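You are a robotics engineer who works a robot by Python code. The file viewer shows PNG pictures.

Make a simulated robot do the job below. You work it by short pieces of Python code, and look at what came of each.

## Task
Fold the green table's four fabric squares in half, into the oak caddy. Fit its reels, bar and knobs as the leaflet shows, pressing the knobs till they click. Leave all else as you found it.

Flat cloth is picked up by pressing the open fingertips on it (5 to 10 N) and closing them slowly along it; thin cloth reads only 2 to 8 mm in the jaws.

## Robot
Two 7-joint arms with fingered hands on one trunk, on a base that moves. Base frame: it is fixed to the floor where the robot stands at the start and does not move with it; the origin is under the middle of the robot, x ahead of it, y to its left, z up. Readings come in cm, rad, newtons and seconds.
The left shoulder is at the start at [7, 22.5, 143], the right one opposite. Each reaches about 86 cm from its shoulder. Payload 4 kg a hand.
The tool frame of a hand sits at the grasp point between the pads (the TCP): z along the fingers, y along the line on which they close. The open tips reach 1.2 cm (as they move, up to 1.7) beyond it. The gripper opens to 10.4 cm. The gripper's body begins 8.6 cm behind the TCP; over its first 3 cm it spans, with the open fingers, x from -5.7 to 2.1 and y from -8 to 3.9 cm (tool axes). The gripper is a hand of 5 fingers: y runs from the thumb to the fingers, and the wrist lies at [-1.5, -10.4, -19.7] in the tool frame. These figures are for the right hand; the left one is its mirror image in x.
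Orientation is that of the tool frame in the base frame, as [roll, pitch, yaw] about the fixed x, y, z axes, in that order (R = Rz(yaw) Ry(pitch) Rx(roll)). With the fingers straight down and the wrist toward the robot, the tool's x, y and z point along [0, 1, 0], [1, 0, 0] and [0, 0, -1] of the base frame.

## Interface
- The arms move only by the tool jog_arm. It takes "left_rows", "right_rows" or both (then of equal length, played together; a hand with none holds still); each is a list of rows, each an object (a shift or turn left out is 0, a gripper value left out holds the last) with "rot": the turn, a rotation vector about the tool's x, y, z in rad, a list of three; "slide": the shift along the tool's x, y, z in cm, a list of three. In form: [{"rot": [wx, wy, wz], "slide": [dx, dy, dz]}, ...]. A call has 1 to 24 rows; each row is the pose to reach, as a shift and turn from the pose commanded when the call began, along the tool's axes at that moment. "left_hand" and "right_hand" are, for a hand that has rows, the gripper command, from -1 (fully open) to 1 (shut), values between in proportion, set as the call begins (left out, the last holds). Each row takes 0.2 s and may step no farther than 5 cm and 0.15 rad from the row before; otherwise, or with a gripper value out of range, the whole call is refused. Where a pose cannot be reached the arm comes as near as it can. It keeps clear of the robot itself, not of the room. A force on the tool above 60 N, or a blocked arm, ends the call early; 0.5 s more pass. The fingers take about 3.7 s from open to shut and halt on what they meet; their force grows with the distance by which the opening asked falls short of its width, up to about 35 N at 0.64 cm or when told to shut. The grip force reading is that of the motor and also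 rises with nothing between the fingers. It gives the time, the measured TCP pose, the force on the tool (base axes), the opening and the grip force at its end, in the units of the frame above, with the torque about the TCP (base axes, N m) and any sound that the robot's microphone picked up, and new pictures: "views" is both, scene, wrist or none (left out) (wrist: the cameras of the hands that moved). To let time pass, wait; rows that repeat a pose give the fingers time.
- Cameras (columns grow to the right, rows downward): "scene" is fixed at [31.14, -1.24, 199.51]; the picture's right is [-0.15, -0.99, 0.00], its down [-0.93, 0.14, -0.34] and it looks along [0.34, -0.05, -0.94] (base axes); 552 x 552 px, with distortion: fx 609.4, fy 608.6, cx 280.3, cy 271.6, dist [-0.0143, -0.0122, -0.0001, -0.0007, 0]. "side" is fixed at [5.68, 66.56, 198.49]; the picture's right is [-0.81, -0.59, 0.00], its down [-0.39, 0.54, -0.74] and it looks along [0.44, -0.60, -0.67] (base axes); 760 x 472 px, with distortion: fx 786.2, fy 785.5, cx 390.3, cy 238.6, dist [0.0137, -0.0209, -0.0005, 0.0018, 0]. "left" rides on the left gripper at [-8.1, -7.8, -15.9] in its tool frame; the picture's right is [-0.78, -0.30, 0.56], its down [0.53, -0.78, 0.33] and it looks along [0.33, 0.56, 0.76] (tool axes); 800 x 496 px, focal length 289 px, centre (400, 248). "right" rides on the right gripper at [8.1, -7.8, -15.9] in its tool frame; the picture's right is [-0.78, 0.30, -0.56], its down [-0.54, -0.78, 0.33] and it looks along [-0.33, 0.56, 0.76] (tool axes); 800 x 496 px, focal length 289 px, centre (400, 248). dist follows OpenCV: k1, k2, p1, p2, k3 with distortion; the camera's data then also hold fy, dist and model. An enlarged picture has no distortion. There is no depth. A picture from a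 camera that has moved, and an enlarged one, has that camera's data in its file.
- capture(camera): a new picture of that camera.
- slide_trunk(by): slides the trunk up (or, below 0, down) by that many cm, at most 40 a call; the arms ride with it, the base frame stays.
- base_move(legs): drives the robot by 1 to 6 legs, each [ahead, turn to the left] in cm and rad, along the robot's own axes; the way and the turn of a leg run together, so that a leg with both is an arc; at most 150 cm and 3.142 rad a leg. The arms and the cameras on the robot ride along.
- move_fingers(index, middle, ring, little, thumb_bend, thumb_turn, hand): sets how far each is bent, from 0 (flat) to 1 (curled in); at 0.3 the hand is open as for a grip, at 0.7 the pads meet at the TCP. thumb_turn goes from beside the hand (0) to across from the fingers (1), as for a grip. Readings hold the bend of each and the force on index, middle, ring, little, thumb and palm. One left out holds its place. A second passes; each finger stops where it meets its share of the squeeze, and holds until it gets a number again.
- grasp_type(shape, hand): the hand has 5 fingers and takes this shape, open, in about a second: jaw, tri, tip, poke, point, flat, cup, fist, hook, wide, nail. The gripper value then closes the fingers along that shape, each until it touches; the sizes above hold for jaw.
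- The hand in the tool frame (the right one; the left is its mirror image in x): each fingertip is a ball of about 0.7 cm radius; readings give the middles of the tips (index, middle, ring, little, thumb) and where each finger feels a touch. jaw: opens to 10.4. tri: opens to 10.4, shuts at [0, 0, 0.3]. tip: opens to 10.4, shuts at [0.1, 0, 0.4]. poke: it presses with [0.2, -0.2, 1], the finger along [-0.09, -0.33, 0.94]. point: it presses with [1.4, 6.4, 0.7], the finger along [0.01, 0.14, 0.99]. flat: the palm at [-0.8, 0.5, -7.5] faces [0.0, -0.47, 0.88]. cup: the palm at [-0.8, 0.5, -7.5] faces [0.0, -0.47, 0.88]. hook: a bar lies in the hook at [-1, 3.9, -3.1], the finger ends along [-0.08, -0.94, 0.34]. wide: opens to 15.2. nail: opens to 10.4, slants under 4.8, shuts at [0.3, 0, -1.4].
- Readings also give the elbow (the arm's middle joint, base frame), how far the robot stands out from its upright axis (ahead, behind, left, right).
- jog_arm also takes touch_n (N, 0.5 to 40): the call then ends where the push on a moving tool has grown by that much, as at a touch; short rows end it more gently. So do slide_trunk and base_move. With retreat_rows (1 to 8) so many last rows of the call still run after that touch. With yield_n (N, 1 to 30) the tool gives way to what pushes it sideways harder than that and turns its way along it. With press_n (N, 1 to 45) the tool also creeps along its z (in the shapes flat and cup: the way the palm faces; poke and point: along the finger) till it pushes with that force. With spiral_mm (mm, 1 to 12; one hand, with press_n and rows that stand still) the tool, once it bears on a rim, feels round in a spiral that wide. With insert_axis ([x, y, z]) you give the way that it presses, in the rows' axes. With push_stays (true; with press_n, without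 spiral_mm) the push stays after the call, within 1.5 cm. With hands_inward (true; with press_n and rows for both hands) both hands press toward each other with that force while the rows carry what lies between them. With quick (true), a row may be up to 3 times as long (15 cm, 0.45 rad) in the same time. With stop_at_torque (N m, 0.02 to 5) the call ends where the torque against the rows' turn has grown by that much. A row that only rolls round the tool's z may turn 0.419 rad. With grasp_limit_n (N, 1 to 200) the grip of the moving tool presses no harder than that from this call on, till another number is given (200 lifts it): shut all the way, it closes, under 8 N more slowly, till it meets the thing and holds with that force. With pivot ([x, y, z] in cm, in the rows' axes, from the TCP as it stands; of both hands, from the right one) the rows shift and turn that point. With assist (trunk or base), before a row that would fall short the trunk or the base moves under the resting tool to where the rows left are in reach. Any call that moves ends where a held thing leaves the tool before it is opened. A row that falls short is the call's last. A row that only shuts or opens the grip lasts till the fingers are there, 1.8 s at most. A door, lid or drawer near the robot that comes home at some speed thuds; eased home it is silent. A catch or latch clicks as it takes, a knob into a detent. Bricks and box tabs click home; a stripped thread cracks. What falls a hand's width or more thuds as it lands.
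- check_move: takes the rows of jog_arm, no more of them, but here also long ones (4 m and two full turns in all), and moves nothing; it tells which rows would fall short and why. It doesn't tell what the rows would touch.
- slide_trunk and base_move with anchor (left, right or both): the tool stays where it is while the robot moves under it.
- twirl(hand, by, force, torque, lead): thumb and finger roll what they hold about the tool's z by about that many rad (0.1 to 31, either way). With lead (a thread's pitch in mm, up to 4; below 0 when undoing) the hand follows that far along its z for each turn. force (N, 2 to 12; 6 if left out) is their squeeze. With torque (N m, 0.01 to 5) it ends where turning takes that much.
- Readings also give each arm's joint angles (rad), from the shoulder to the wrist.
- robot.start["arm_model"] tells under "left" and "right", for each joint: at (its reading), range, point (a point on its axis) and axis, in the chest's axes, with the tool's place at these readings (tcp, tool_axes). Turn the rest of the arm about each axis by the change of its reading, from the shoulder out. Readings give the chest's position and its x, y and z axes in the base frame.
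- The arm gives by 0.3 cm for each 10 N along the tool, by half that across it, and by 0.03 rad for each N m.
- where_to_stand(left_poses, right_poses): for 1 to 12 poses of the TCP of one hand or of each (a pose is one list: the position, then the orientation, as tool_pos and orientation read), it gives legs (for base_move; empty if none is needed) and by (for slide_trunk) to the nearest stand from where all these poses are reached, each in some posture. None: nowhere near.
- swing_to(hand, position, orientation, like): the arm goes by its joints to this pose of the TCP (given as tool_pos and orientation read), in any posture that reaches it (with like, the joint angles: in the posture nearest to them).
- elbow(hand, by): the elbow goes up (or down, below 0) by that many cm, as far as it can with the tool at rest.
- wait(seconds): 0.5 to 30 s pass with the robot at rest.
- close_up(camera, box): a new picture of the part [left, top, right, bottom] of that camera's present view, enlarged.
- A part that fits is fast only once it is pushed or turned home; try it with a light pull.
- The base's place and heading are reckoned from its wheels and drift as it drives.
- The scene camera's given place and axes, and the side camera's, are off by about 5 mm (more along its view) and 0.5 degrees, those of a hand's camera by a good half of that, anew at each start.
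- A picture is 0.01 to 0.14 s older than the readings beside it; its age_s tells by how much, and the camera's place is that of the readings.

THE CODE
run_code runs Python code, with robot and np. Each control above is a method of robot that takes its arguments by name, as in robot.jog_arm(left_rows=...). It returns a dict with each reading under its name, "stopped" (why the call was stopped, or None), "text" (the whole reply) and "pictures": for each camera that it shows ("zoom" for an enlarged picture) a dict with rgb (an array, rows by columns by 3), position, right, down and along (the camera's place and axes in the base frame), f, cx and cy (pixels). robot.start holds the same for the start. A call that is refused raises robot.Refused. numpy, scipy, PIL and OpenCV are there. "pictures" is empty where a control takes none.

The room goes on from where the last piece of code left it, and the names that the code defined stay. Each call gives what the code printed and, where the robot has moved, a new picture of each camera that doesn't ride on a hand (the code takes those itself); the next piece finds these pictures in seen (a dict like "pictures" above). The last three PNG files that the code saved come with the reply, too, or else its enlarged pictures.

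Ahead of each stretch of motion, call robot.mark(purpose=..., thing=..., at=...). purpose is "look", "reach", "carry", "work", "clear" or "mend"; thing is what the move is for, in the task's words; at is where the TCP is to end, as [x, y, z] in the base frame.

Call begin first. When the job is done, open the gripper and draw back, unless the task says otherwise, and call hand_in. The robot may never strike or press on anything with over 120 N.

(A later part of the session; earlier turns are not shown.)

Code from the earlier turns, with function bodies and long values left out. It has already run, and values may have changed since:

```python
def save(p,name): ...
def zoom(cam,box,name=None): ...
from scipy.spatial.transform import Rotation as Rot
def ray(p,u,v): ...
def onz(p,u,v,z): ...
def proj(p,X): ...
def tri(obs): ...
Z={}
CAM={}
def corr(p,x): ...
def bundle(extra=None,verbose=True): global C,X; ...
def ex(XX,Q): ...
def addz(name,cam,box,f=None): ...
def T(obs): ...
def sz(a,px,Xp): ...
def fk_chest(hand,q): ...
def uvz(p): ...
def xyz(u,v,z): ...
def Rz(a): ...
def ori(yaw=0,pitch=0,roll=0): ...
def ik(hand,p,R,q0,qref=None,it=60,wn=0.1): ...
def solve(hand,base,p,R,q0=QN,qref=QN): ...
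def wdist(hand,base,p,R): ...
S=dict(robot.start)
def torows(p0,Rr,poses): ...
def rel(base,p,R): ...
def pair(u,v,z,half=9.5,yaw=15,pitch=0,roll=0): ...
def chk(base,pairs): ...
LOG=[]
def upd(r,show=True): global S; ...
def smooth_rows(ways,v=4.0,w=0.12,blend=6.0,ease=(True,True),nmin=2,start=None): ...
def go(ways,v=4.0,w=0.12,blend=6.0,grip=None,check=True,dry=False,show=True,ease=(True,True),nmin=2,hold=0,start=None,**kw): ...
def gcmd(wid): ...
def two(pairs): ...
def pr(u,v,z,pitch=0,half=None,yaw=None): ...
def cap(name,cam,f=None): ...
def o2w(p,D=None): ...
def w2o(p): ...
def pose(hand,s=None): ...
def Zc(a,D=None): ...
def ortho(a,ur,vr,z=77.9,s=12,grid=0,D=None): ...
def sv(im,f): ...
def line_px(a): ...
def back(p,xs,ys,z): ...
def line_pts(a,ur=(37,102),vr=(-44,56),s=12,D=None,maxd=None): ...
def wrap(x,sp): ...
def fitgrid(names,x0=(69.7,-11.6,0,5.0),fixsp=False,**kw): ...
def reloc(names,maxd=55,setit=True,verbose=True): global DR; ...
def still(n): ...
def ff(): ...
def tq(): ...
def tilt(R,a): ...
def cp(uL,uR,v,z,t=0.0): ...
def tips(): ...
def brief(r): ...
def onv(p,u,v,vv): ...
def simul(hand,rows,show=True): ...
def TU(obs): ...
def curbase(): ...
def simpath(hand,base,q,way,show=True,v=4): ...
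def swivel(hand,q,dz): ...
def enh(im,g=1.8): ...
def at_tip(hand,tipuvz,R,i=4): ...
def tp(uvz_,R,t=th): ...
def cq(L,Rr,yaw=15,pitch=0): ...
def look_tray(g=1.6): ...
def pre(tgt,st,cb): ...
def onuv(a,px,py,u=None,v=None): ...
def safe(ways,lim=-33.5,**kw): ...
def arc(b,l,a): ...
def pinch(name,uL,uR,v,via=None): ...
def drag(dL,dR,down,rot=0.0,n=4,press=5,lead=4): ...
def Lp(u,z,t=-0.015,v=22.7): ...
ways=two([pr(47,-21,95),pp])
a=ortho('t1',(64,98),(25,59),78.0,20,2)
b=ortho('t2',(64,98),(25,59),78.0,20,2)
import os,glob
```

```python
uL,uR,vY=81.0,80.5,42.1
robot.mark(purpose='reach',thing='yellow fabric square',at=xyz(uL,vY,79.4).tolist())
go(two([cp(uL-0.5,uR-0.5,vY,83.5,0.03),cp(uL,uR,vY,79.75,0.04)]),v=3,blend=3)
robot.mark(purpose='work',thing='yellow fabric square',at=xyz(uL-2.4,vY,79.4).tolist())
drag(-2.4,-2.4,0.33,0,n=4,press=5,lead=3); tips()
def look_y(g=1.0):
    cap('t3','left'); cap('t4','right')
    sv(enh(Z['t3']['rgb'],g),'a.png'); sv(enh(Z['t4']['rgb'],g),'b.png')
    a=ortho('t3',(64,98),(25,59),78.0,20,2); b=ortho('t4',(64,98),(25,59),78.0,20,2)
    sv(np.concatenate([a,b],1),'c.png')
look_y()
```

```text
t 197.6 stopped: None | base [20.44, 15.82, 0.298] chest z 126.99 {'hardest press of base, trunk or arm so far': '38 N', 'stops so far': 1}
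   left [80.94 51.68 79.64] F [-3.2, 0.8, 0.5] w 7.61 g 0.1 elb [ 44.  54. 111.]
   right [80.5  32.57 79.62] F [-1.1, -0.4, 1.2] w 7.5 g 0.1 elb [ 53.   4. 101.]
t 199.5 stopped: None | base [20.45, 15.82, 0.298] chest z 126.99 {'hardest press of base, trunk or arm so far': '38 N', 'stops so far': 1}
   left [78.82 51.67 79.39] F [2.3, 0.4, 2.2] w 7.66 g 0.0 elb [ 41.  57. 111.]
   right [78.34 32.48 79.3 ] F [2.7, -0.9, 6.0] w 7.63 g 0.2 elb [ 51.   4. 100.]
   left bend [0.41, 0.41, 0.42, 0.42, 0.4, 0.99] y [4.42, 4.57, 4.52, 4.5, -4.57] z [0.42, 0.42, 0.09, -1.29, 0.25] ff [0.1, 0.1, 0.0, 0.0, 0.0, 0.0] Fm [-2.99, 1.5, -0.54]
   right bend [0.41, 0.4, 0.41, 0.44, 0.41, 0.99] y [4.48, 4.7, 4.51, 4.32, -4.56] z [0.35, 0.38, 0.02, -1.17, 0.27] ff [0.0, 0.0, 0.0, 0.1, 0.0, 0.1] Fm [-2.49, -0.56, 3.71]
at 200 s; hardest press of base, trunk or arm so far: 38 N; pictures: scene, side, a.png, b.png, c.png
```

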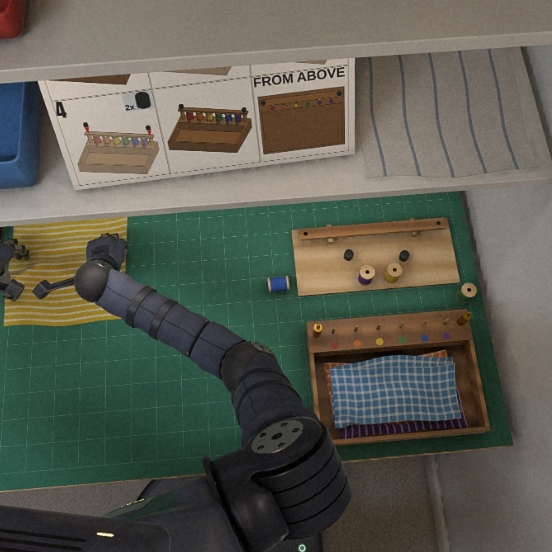

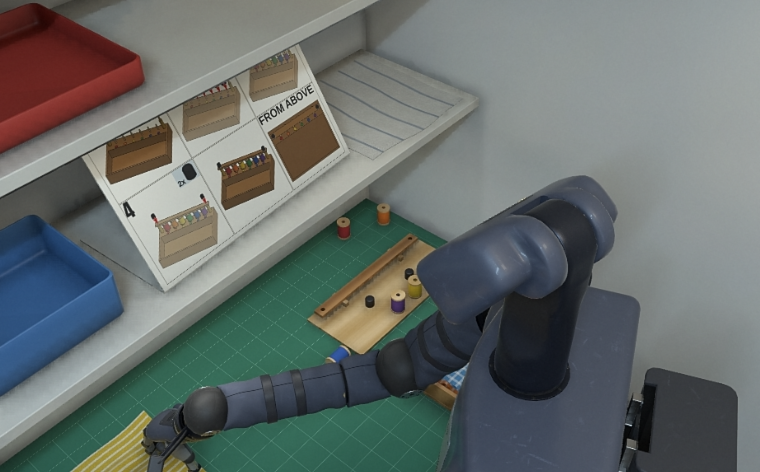

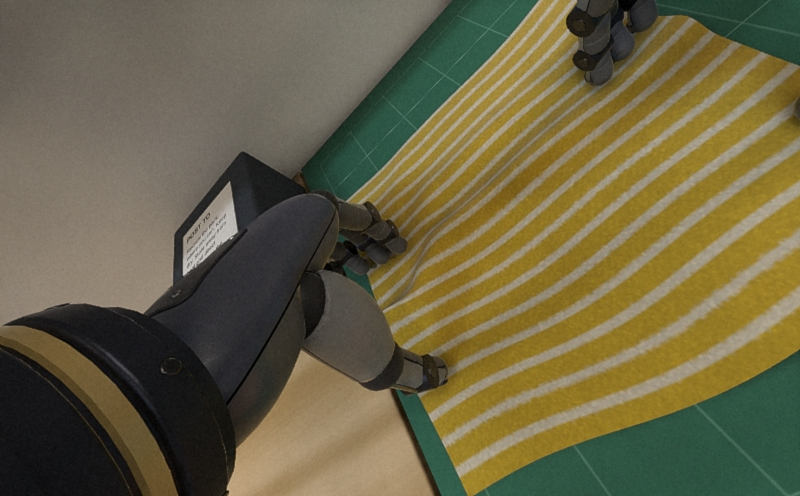

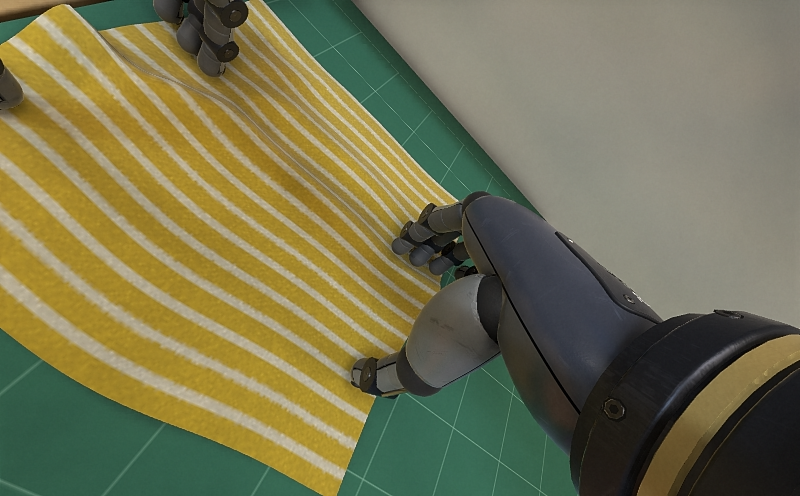

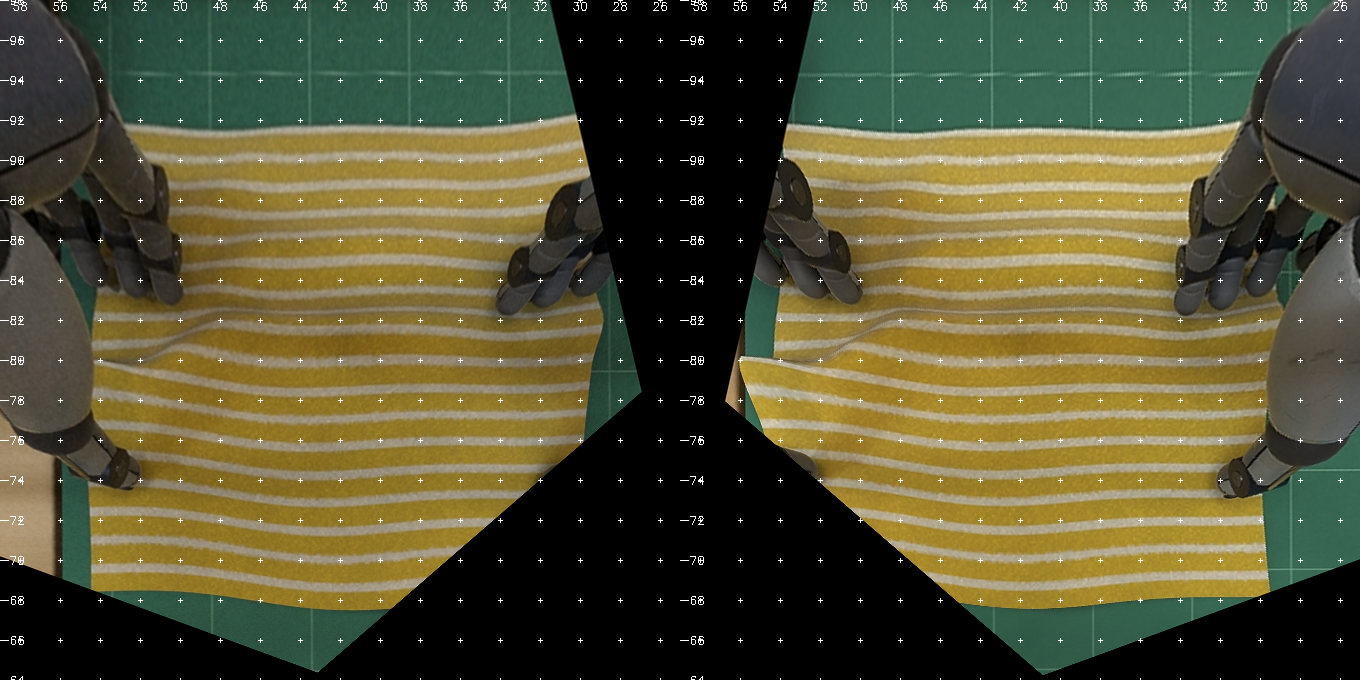

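```python
robot.mark(purpose='work',thing='yellow fabric square',at=xyz(uL,vY,79.4).tolist())
drag(2.5,2.5,0.05,-0.10,n=4,press=5,lead=3); tips()
look_y()
```

```text
t 201.7 stopped: None | base [20.44, 15.82, 0.298] chest z 126.99 {'hardest press of base, trunk or arm so far': '38 N', 'stops so far': 1}
   left [80.82 51.74 79.34] F [-7.1, 0.5, 5.6] w 7.59 g 0.0 elb [ 42.  55. 110.]
   right [80.24 32.51 79.31] F [-4.2, 0.5, 5.3] w 7.7 g 0.0 elb [ 52.   4. 100.]
   left bend [0.41, 0.41, 0.42, 0.42, 0.4, 0.99] y [4.42, 4.34, 4.52, 4.5, -5.03] z [0.42, 0.4, 0.09, -1.29, 0.15] ff [0.0, 0.0, 0.1, 0.0, 0.0, 0.0] Fm [-2.99, 1.5, -0.54]
   right bend [0.41, 0.41, 0.41, 0.44, 0.4, 0.98] y [4.48, 4.4, 4.51, 4.31, -4.96] z [0.35, 0.4, 0.02, -1.35, 0.31] ff [0.0, 0.1, 0.0, 0.1, 0.0, 0.0] Fm [-2.49, -0.56, 3.71]
at 202 s; hardest press of base, trunk or arm so far: 38 N; pictures: scene, side, a.png, b.png, c.png
```

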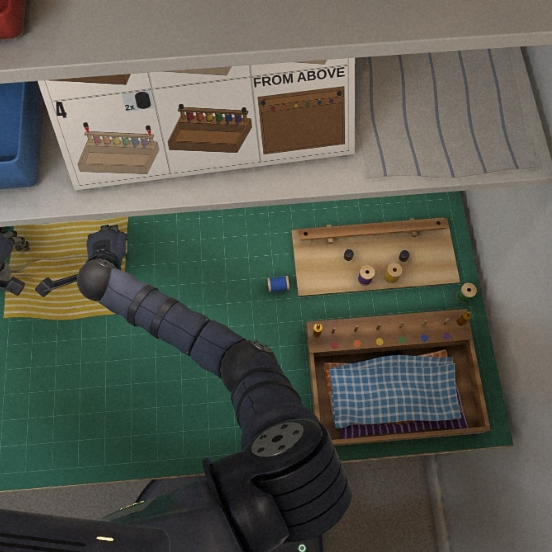

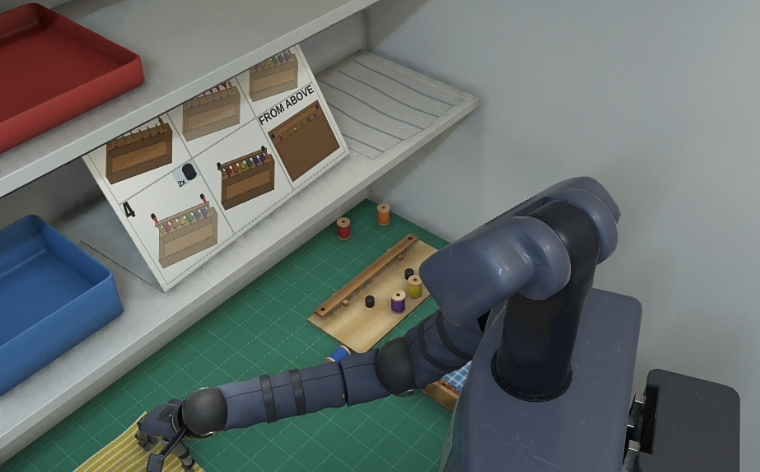

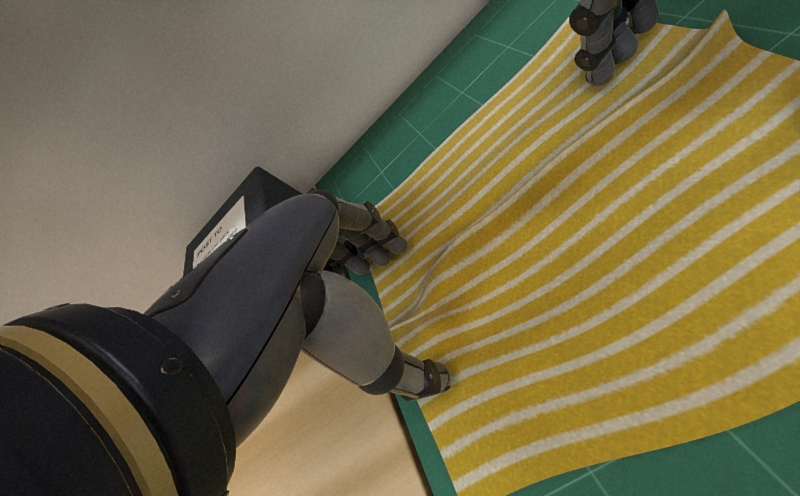

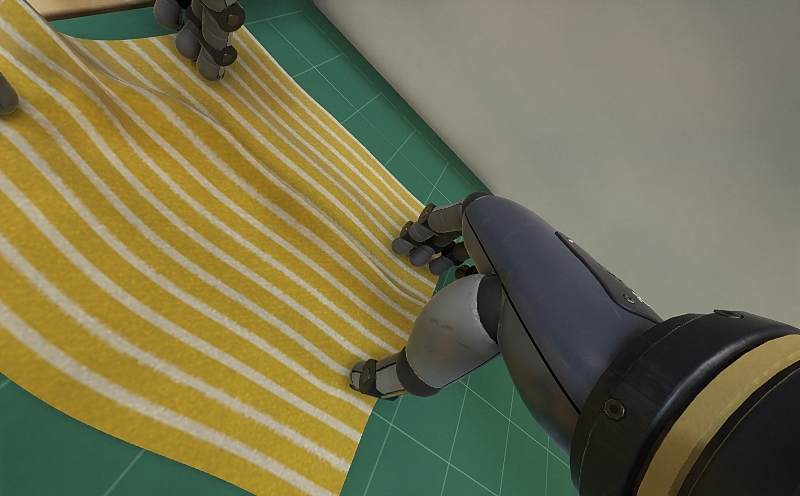

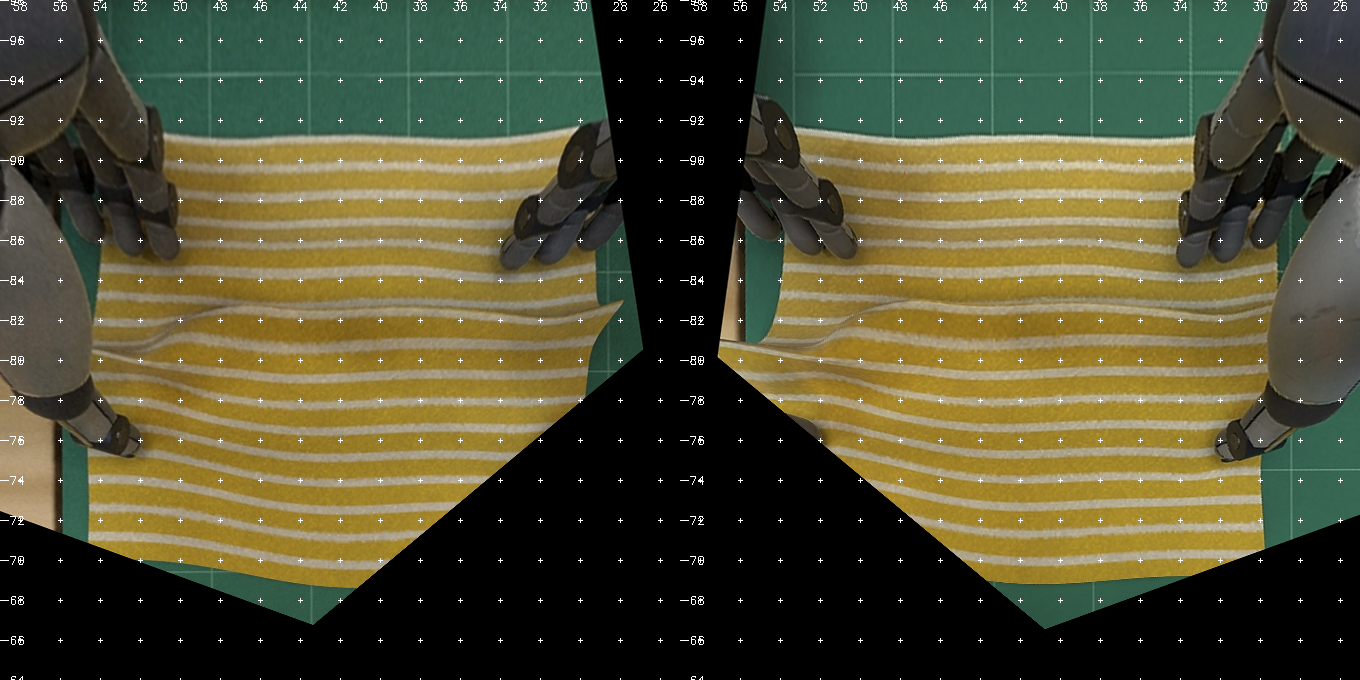

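```python
robot.mark(purpose='work',thing='yellow fabric square',at=xyz(80.75,vY,79.4).tolist())
go(two([cp(80.75,80.3,vY,79.42,-0.012)]),grip=1,hold=13,grasp_limit_n=12); tips()
look_y()
```

```text
t 205.7 stopped: None | base [20.44, 15.82, 0.3] chest z 126.98 {'hardest press of base, trunk or arm so far': '38 N', 'stops so far': 1}
   left [80.89 51.79 79.21] F [-4.5, 0.5, 4.1] w 0.79 g 11.9 elb [ 42.  55. 111.]
   right [80.63 32.49 79.24] F [-0.8, 0.0, 0.6] w 1.14 g 0.0 elb [ 52.   4. 100.]
   left bend [0.73, 0.73, 0.72, 0.45, 0.55, 1.0] y [-0.77, -0.55, 0.11, 4.29, -2.39] z [-0.02, 0.14, 0.12, -1.17, 0.13] ff [0.0, 0.0, 0.1, 0.0, 0.2, 0.0] Fm [-2.14, -0.12, 3.57]
   right bend [0.72, 0.72, 0.72, 0.72, 0.55, 1.0] y [-0.04, -0.14, 0.04, 0.1, -3.66] z [0.35, 0.31, 0.02, -1.21, 0.26] ff [0.0, 0.1, 0.0, 0.0, 0.1, 0.0] Fm [-0.8, 0.1, 0.43]
at 206 s; hardest press of base, trunk or arm so far: 38 N; pictures: scene, side, a.png, b.png, c.png
```

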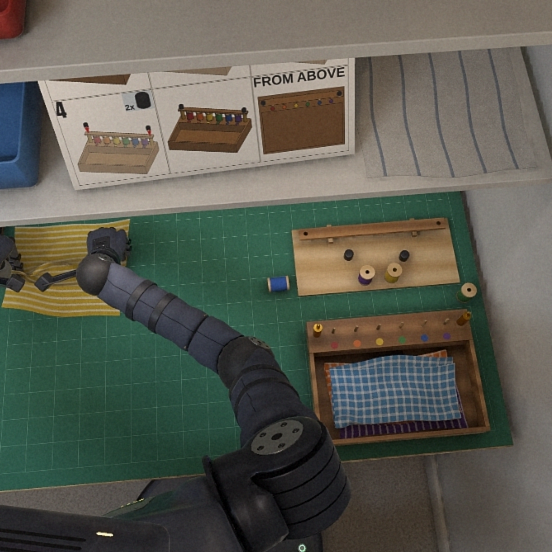

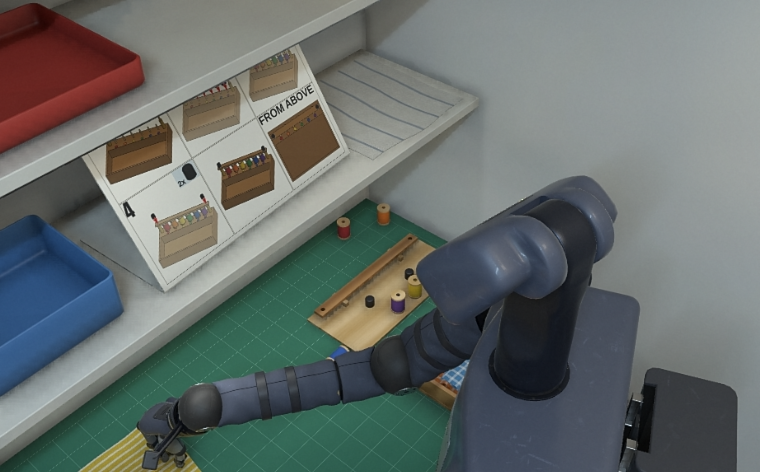

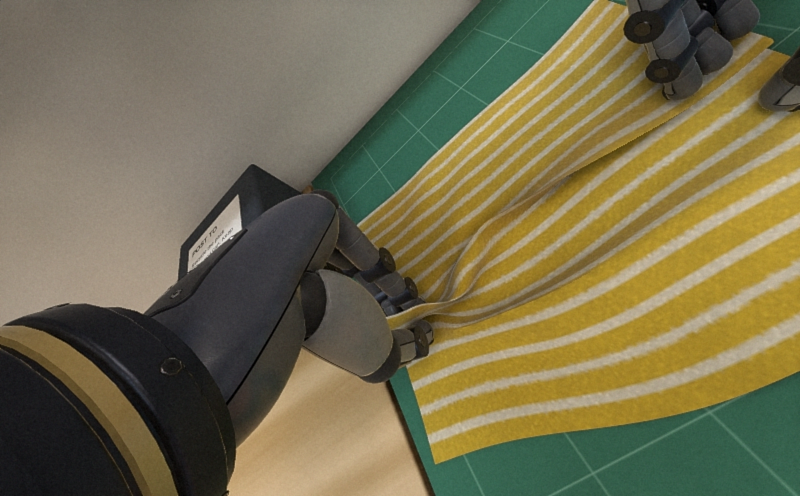

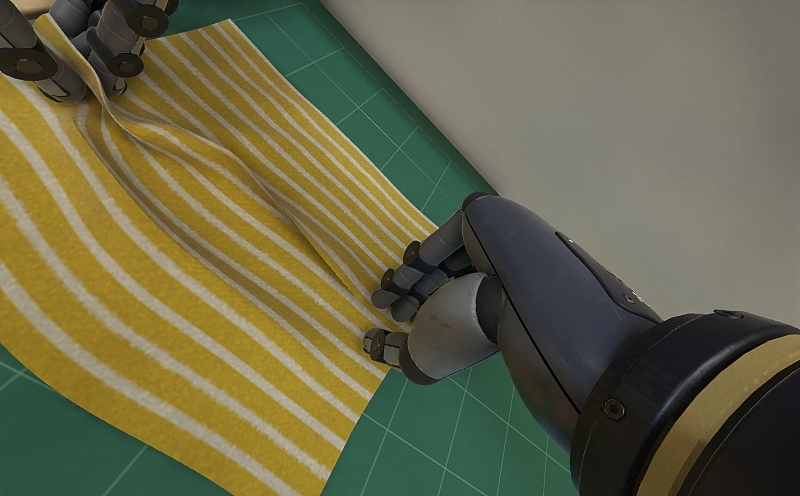

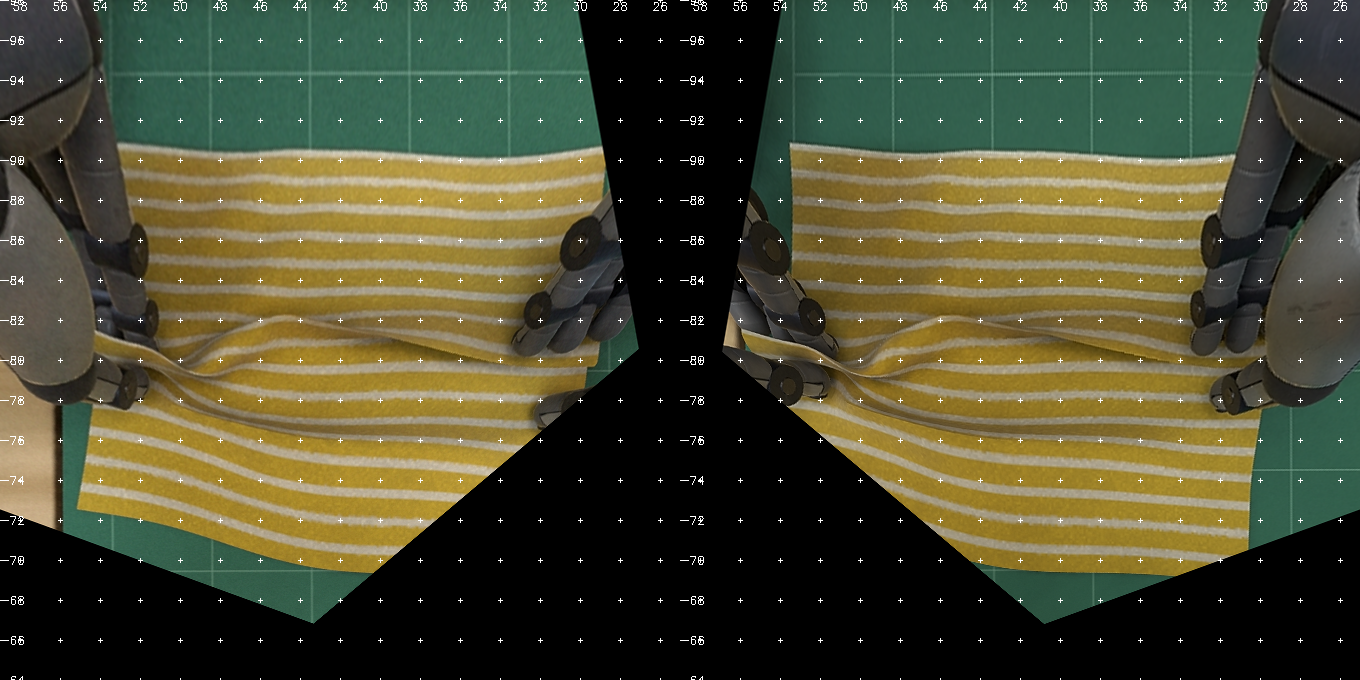

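```python
r=robot.capture(camera='right'); print({k:r[k] for k in r if k.startswith('right_') and k in('right_gripper_width','right_fingertips','right_grasp_force','right_bend')})
addz('z1','right',[300,220,480,400],'a.png'); addz('z2','left',[600,0,800,160],'b.png'); addz('z3','right',[0,0,240,180],'c.png')
print(r['text'][:1500])
```

```text
{}
taken
at 206 s; hardest press of base, trunk or arm so far: 38 N; pictures: a.png, b.png, c.png
```

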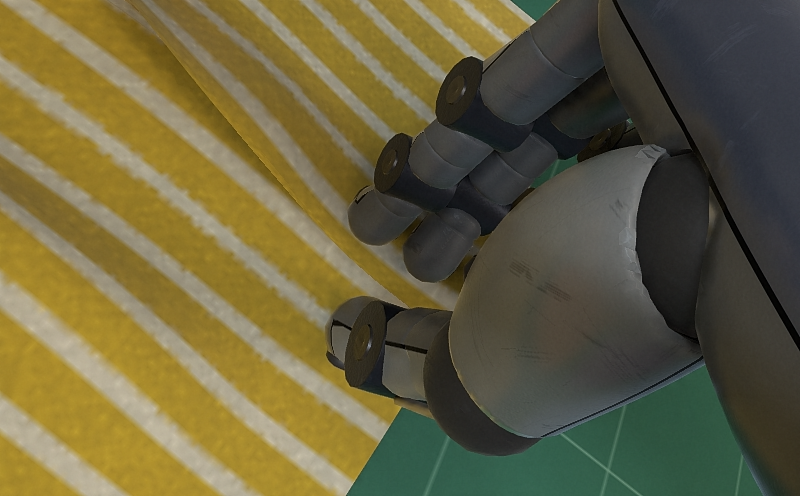

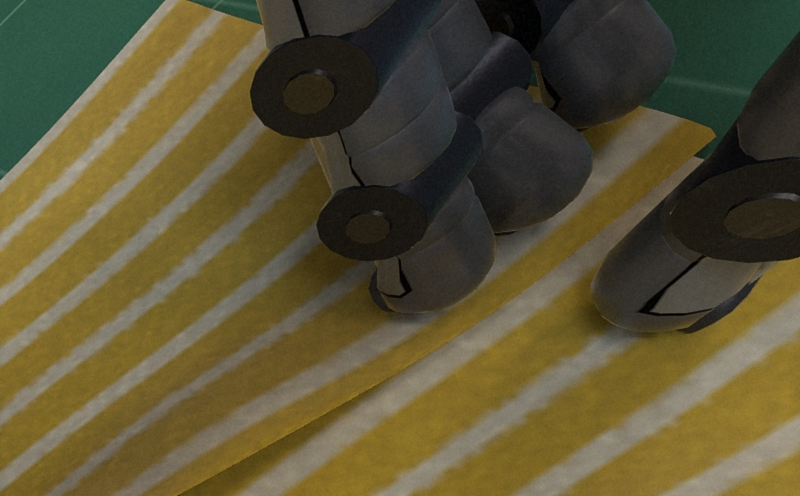

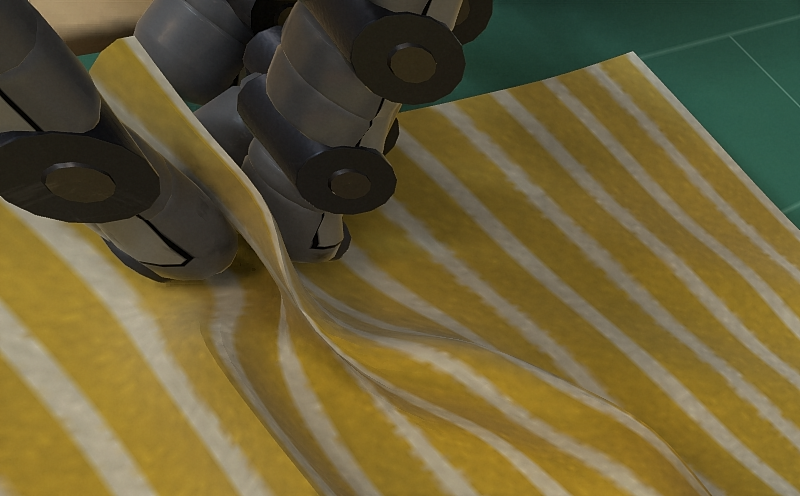

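```python
robot.mark(purpose='mend',thing='yellow fabric square',at=xyz(79.7,32.5,79.2).tolist())
p0,R0_=pose('right')
up=cp(0,80.0,vY,80.3,0.0)[1]; dn=cp(0,79.7,vY,79.5,0.0)[1]
def lerp(a,b,f): return (a[0]+(b[0]-a[0])*f, a[1]@Rot.from_rotvec(Rot.from_matrix(a[1].T@b[1]).as_rotvec()*f).as_matrix())
poses=[lerp((p0,R0_),up,f) for f in(0.5,0.9,1)]+[lerp(up,dn,f) for f in(0.05,0.15,0.3,0.6,0.9,1)]
upd(robot.jog_arm(right_rows=torows(p0,R0_,poses),right_hand=gcmd(5.4)))
upd(robot.jog_arm(right_rows=still(3),press_n=6)); tips()
addz('z2','left',[560,0,800,180],'b.png')
```

```text
t 208.2 stopped: None | base [20.44, 15.82, 0.298] chest z 126.99 {'hardest press of base, trunk or arm so far': '38 N', 'stops so far': 1}
   left [80.97 51.64 79.24] F [-2.3, 0.0, 1.6] w 0.22 g 12.1 elb [ 42.  55. 110.]
   right [79.66 32.49 79.51] F [-1.4, 0.3, 0.8] w 5.41 g 0.0 elb [ 52.   4. 100.]
t 209.3 stopped: None | base [20.44, 15.82, 0.298] chest z 126.99 {'hardest press of base, trunk or arm so far': '38 N', 'stops so far': 1}
   left [80.95 51.65 79.26] F [-2.0, 0.0, 1.3] w 0.2 g 11.3 elb [ 42.  55. 110.]
   right [79.66 32.5  79.2 ] F [-1.6, -0.6, 4.8] w 5.43 g 0.1 elb [ 52.   4. 100.]
   left bend [0.73, 0.73, 0.72, 0.54, 0.58, 1.0] y [-0.56, -0.55, 0.11, 3.01, -2.13] z [0.15, 0.14, 0.12, -1.22, 0.23] ff [0.0, 0.1, 0.0, 0.0, 0.0, 0.0] Fm [-2.15, 0.04, 1.42]
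   right bend [0.49, 0.49, 0.49, 0.49, 0.48, 1.0] y [3.42, 3.44, 3.51, 3.72, -3.48] z [0.37, 0.31, 0.07, -1.2, 0.32] ff [0.1, 0.0, 0.0, 0.0, 0.0, 0.0] Fm [-1.41, 0.08, 2.74]
at 209 s; hardest press of base, trunk or arm so far: 38 N; pictures: scene, side, b.png
```

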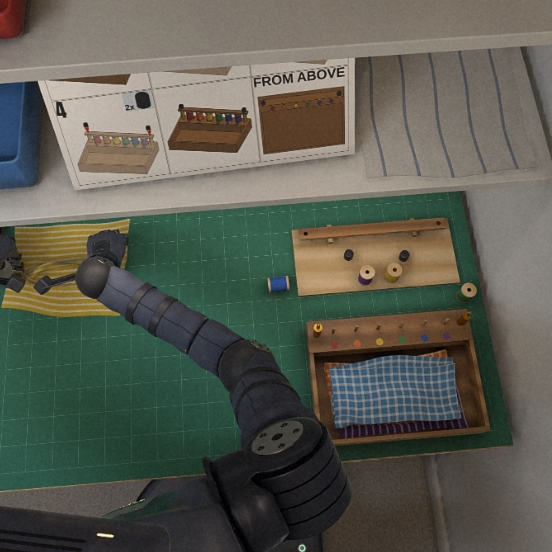

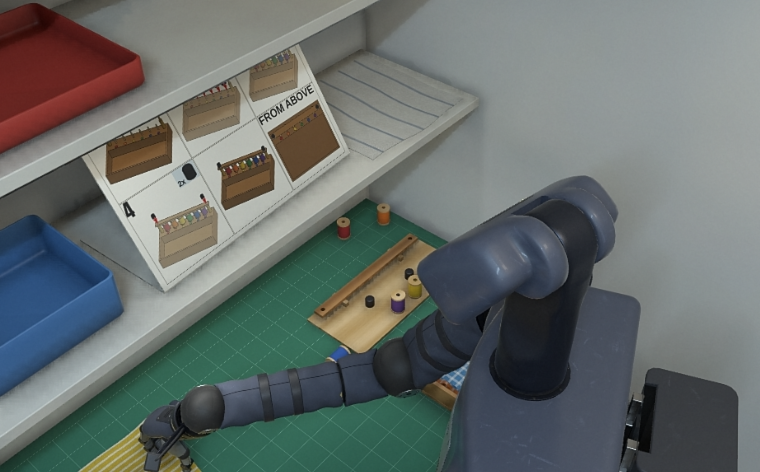

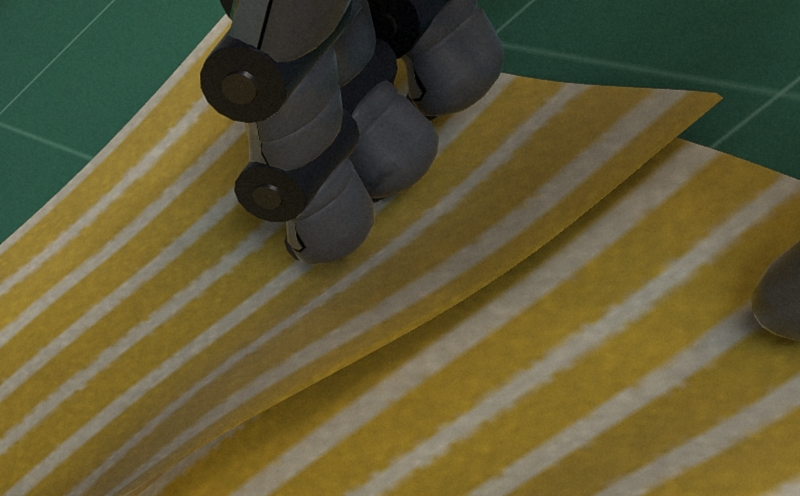

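```python
robot.mark(purpose='work',thing='yellow fabric square',at=xyz(78.7,32.5,79.2).tolist())
rw=[{'slide':[0,-1.0*min(k/11,1),0]} for k in range(1,15)]
upd(robot.jog_arm(right_rows=rw,right_hand=1,press_n=6,grasp_limit_n=7)); tips()
look_y(); addz('z2','left',[560,0,800,180],'b.png')
```

```text
t 214.7 stopped: None | base [20.44, 15.82, 0.298] chest z 126.99 {'hardest press of base, trunk or arm so far': '38 N', 'stops so far': 1}
   left [80.96 51.65 79.25] F [-1.8, 0.1, 2.5] w 0.2 g 11.7 elb [ 42.  55. 110.]
   right [78.92 32.45 79.16] F [2.8, 0.7, 6.2] w 0.59 g 7.5 elb [51.  4. 99.]
   left bend [0.73, 0.73, 0.72, 0.62, 0.58, 1.0] y [-0.56, -0.55, 0.02, 2.03, -2.13] z [0.15, 0.14, 0.17, -1.24, 0.23] ff [0.1, 0.0, 0.1, 0.0, 0.0, 0.0] Fm [-1.8, 0.12, 2.44]
   right bend [0.7, 0.7, 0.71, 0.71, 0.68, 1.0] y [0.98, 0.57, 0.37, 0.58, -0.68] z [0.36, 0.39, 0.07, -1.22, 0.22] ff [0.0, 0.0, 0.0, 0.0, 0.1, 0.0] Fm [2.84, 0.59, 6.26]
at 215 s; hardest press of base, trunk or arm so far: 38 N; pictures: scene, side, a.png, c.png, b.png
```

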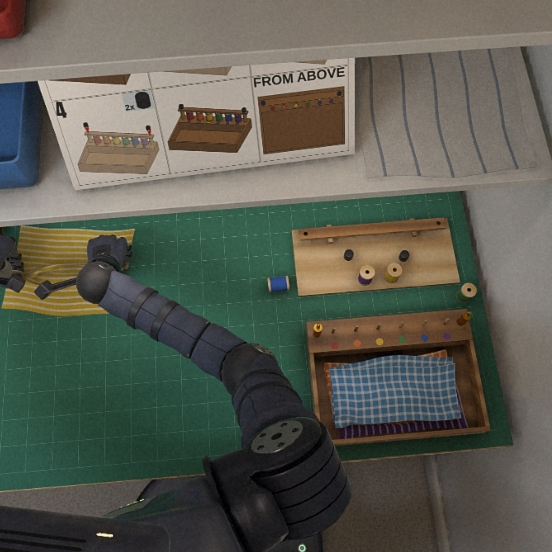

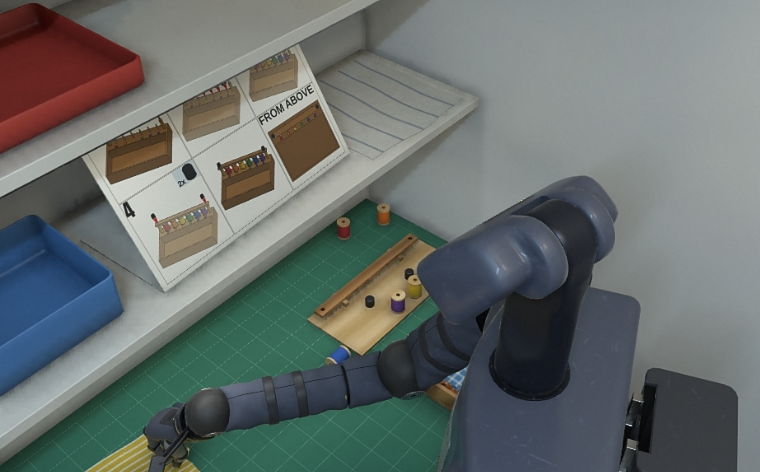

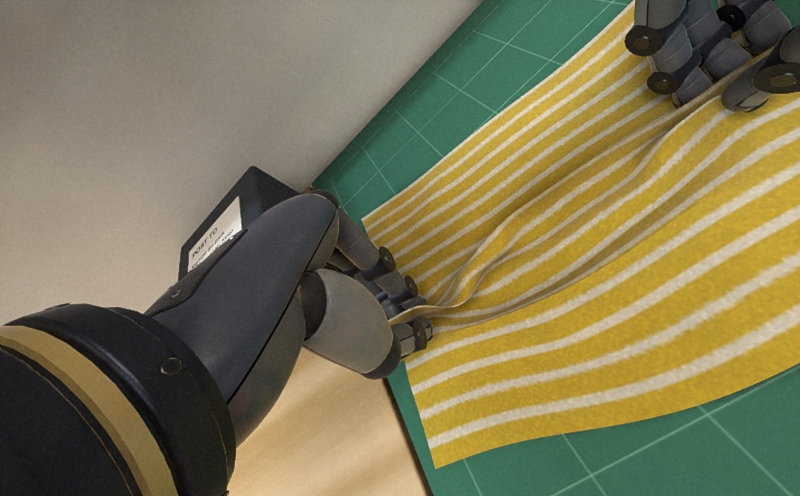

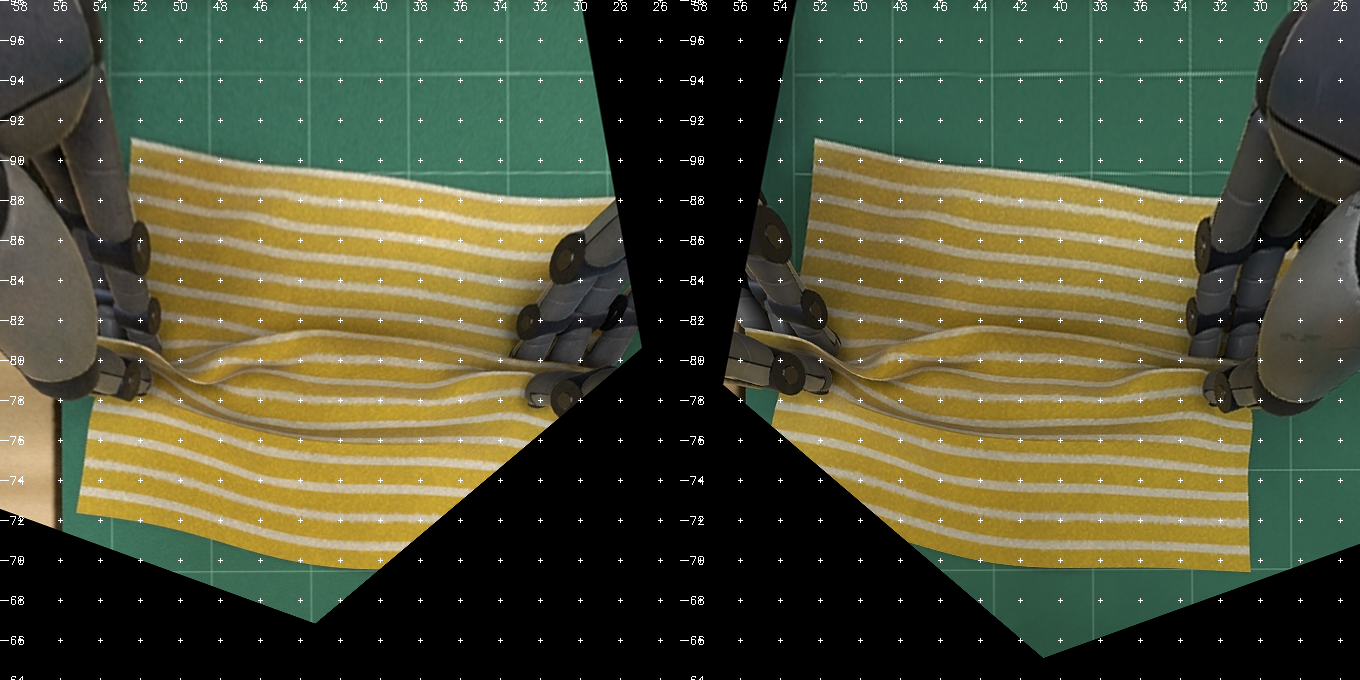

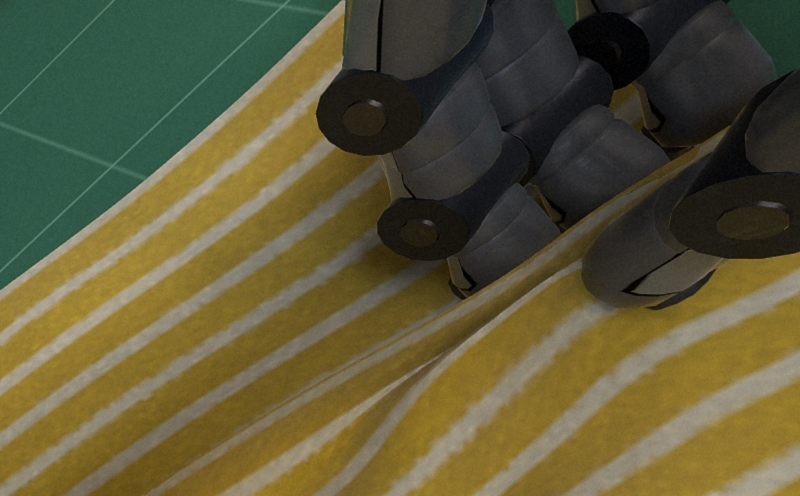

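```python
robot.mark(purpose='carry',thing='yellow fabric square',at=xyz(62,37,98).tolist())
ways=two([cp(80.7,79.4,vY,83),cp(80,79.3,vY-0.1,88.5),pr(73,41,92.5),pr(62,37,98)])
go(ways,v=3,blend=4,grip=1,grasp_limit_n=12); tips()
cap('t3','left','a.png'); cap('t4','right','b.png'); addz('z1','side',[0,272,320,472],'c.png')
```

```text
t 218.3 stopped: None | base [20.44, 15.82, 0.298] chest z 127.02 {'hardest press of base, trunk or arm so far': '38 N', 'stops so far': 1}
   left [62.09 46.53 97.91] F [-1.8, -0.4, -1.0] w 0.2 g 11.9 elb [ 30.  70. 118.]
   right [61.86 27.43 97.74] F [0.1, 0.4, 0.3] w 0.55 g 12.3 elb [46.  2. 97.]
   left bend [0.73, 0.73, 0.72, 0.62, 0.58, 1.0] y [-0.56, -0.55, 0.02, 2.03, -1.98] z [0.15, 0.14, 0.17, -1.24, 0.22] ff [0.0, 0.0, 0.1, 0.0, 0.1, 0.1] Fm [-1.8, 0.12, 2.44]
   right bend [0.7, 0.7, 0.71, 0.71, 0.68, 1.0] y [0.98, 0.52, 0.37, 0.58, -0.71] z [0.36, 0.4, 0.07, -1.22, 0.05] ff [0.0, 0.1, 0.0, 0.1, 0.0, 0.0] Fm [2.84, 0.59, 6.26]
at 219 s; hardest press of base, trunk or arm so far: 38 N; pictures: scene, side, a.png, b.png, c.png
```

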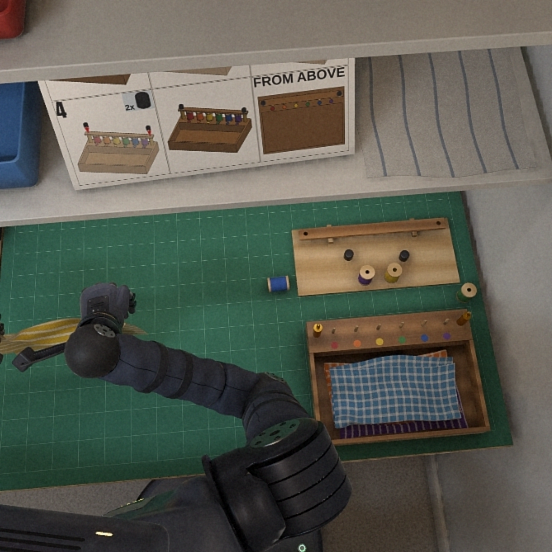

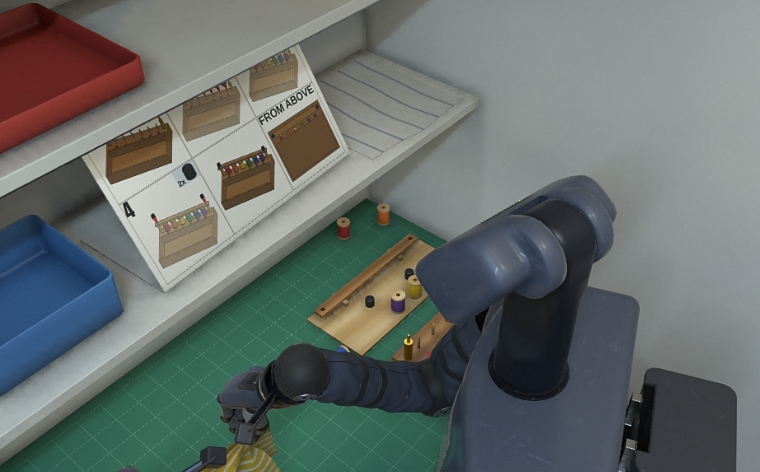

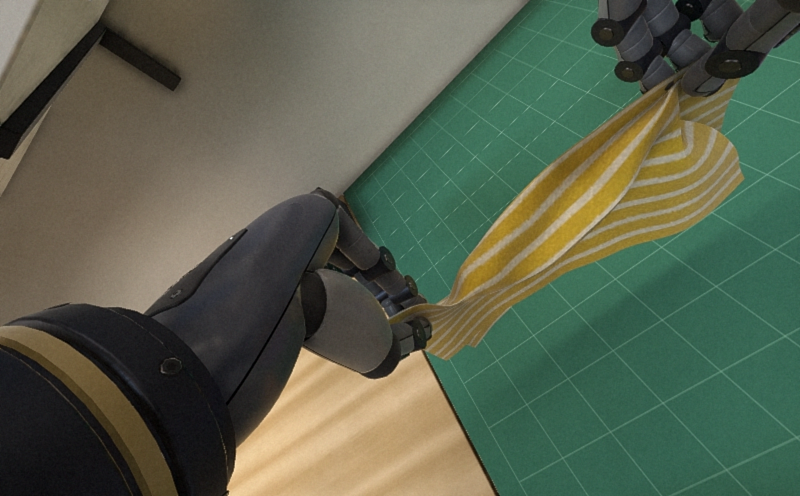

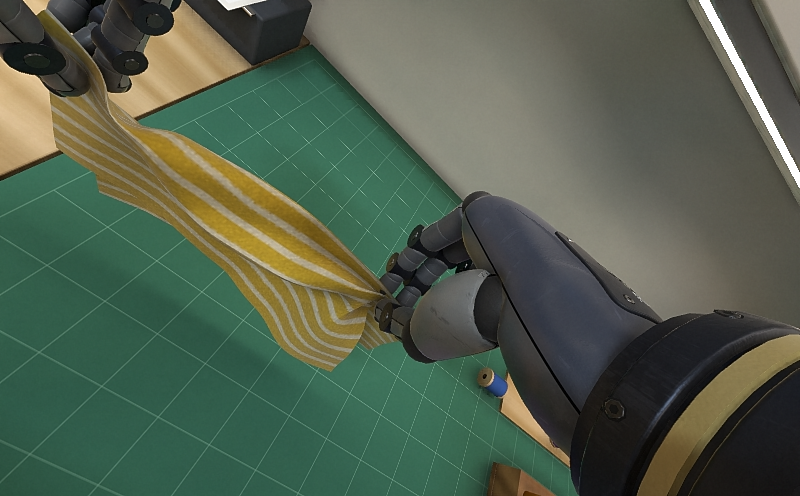

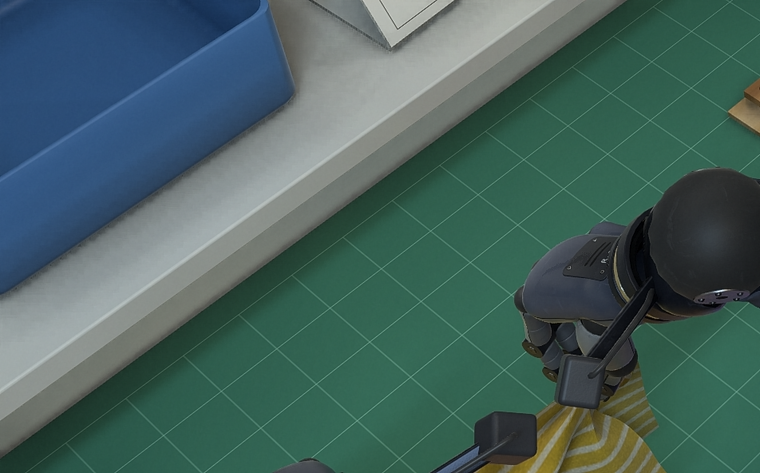

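```python
print('near L',TU([('t3',441,359),('t4',57,148)]))
print('far L',TU([('t3',477,347),('t4',98,191)]))
print('near R',TU([('t3',744,178),('t4',332,371)]))
addz('z1','left',[620,40,800,240],'a.png'); addz('z2','right',[270,250,430,390],'b.png'); addz('z3','right',[20,0,260,230],'c.png')
cb=curbase(); print(cb)
for l,a in [(-8,-0.85),(-8,-0.875)]:
    st=arc(cb,l,a); print(np.round(st,1))
    print([uvz(pre(pose(h),cb,st)[0]).round(1) for h in('left','right')])
```

```text
near L (array([60.3, 50.7, 87.2]), [0.28, 0.28])
far L (array([59.7, 47.3, 86.5]), [0.14, 0.14])
near R (array([58.4, 25.2, 87.9]), [0.01, 0.01])
(np.float64(19.767983810424614), np.float64(15.932134951307106), np.float64(17.495905306070227), np.float64(127.02))
[ 12.1  16.9 -31.2 127. ]
[array([61.6,  4.3, 97.9]), array([47.1, -8.1, 97.7])]
[ 12.1  17.  -32.6 127. ]
[array([61.3,  3.2, 97.9]), array([46.5, -8.9, 97.7])]
at 219 s; hardest press of base, trunk or arm so far: 38 N; pictures: a.png, b.png, c.png
```

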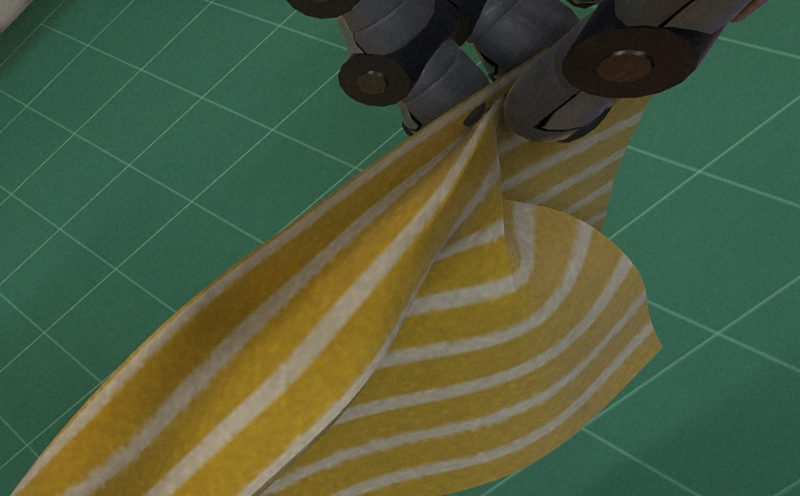

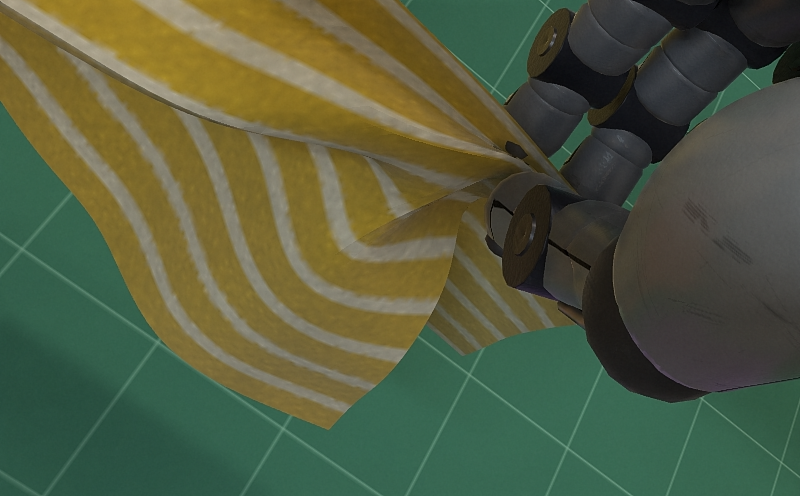

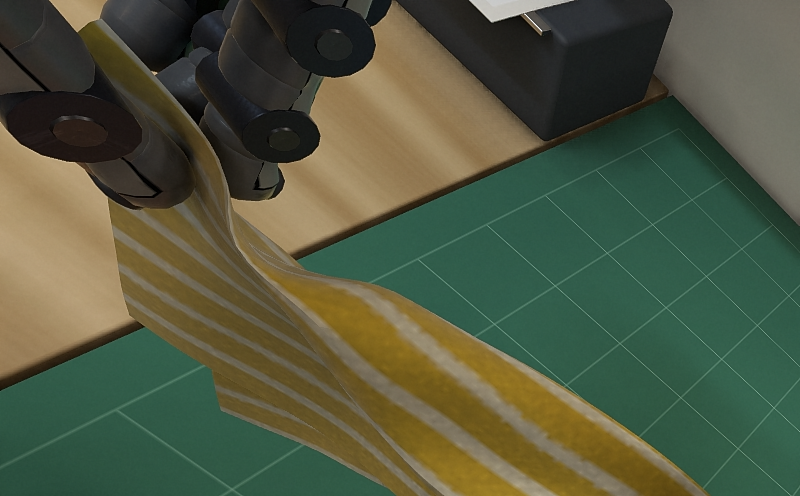

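```python
addz('z4','side',[180,400,300,472],'a.png'); addz('z5','scene',[80,290,170,380],'b.png')
```

```text
at 219 s; hardest press of base, trunk or arm so far: 38 N; pictures: a.png, b.png
```

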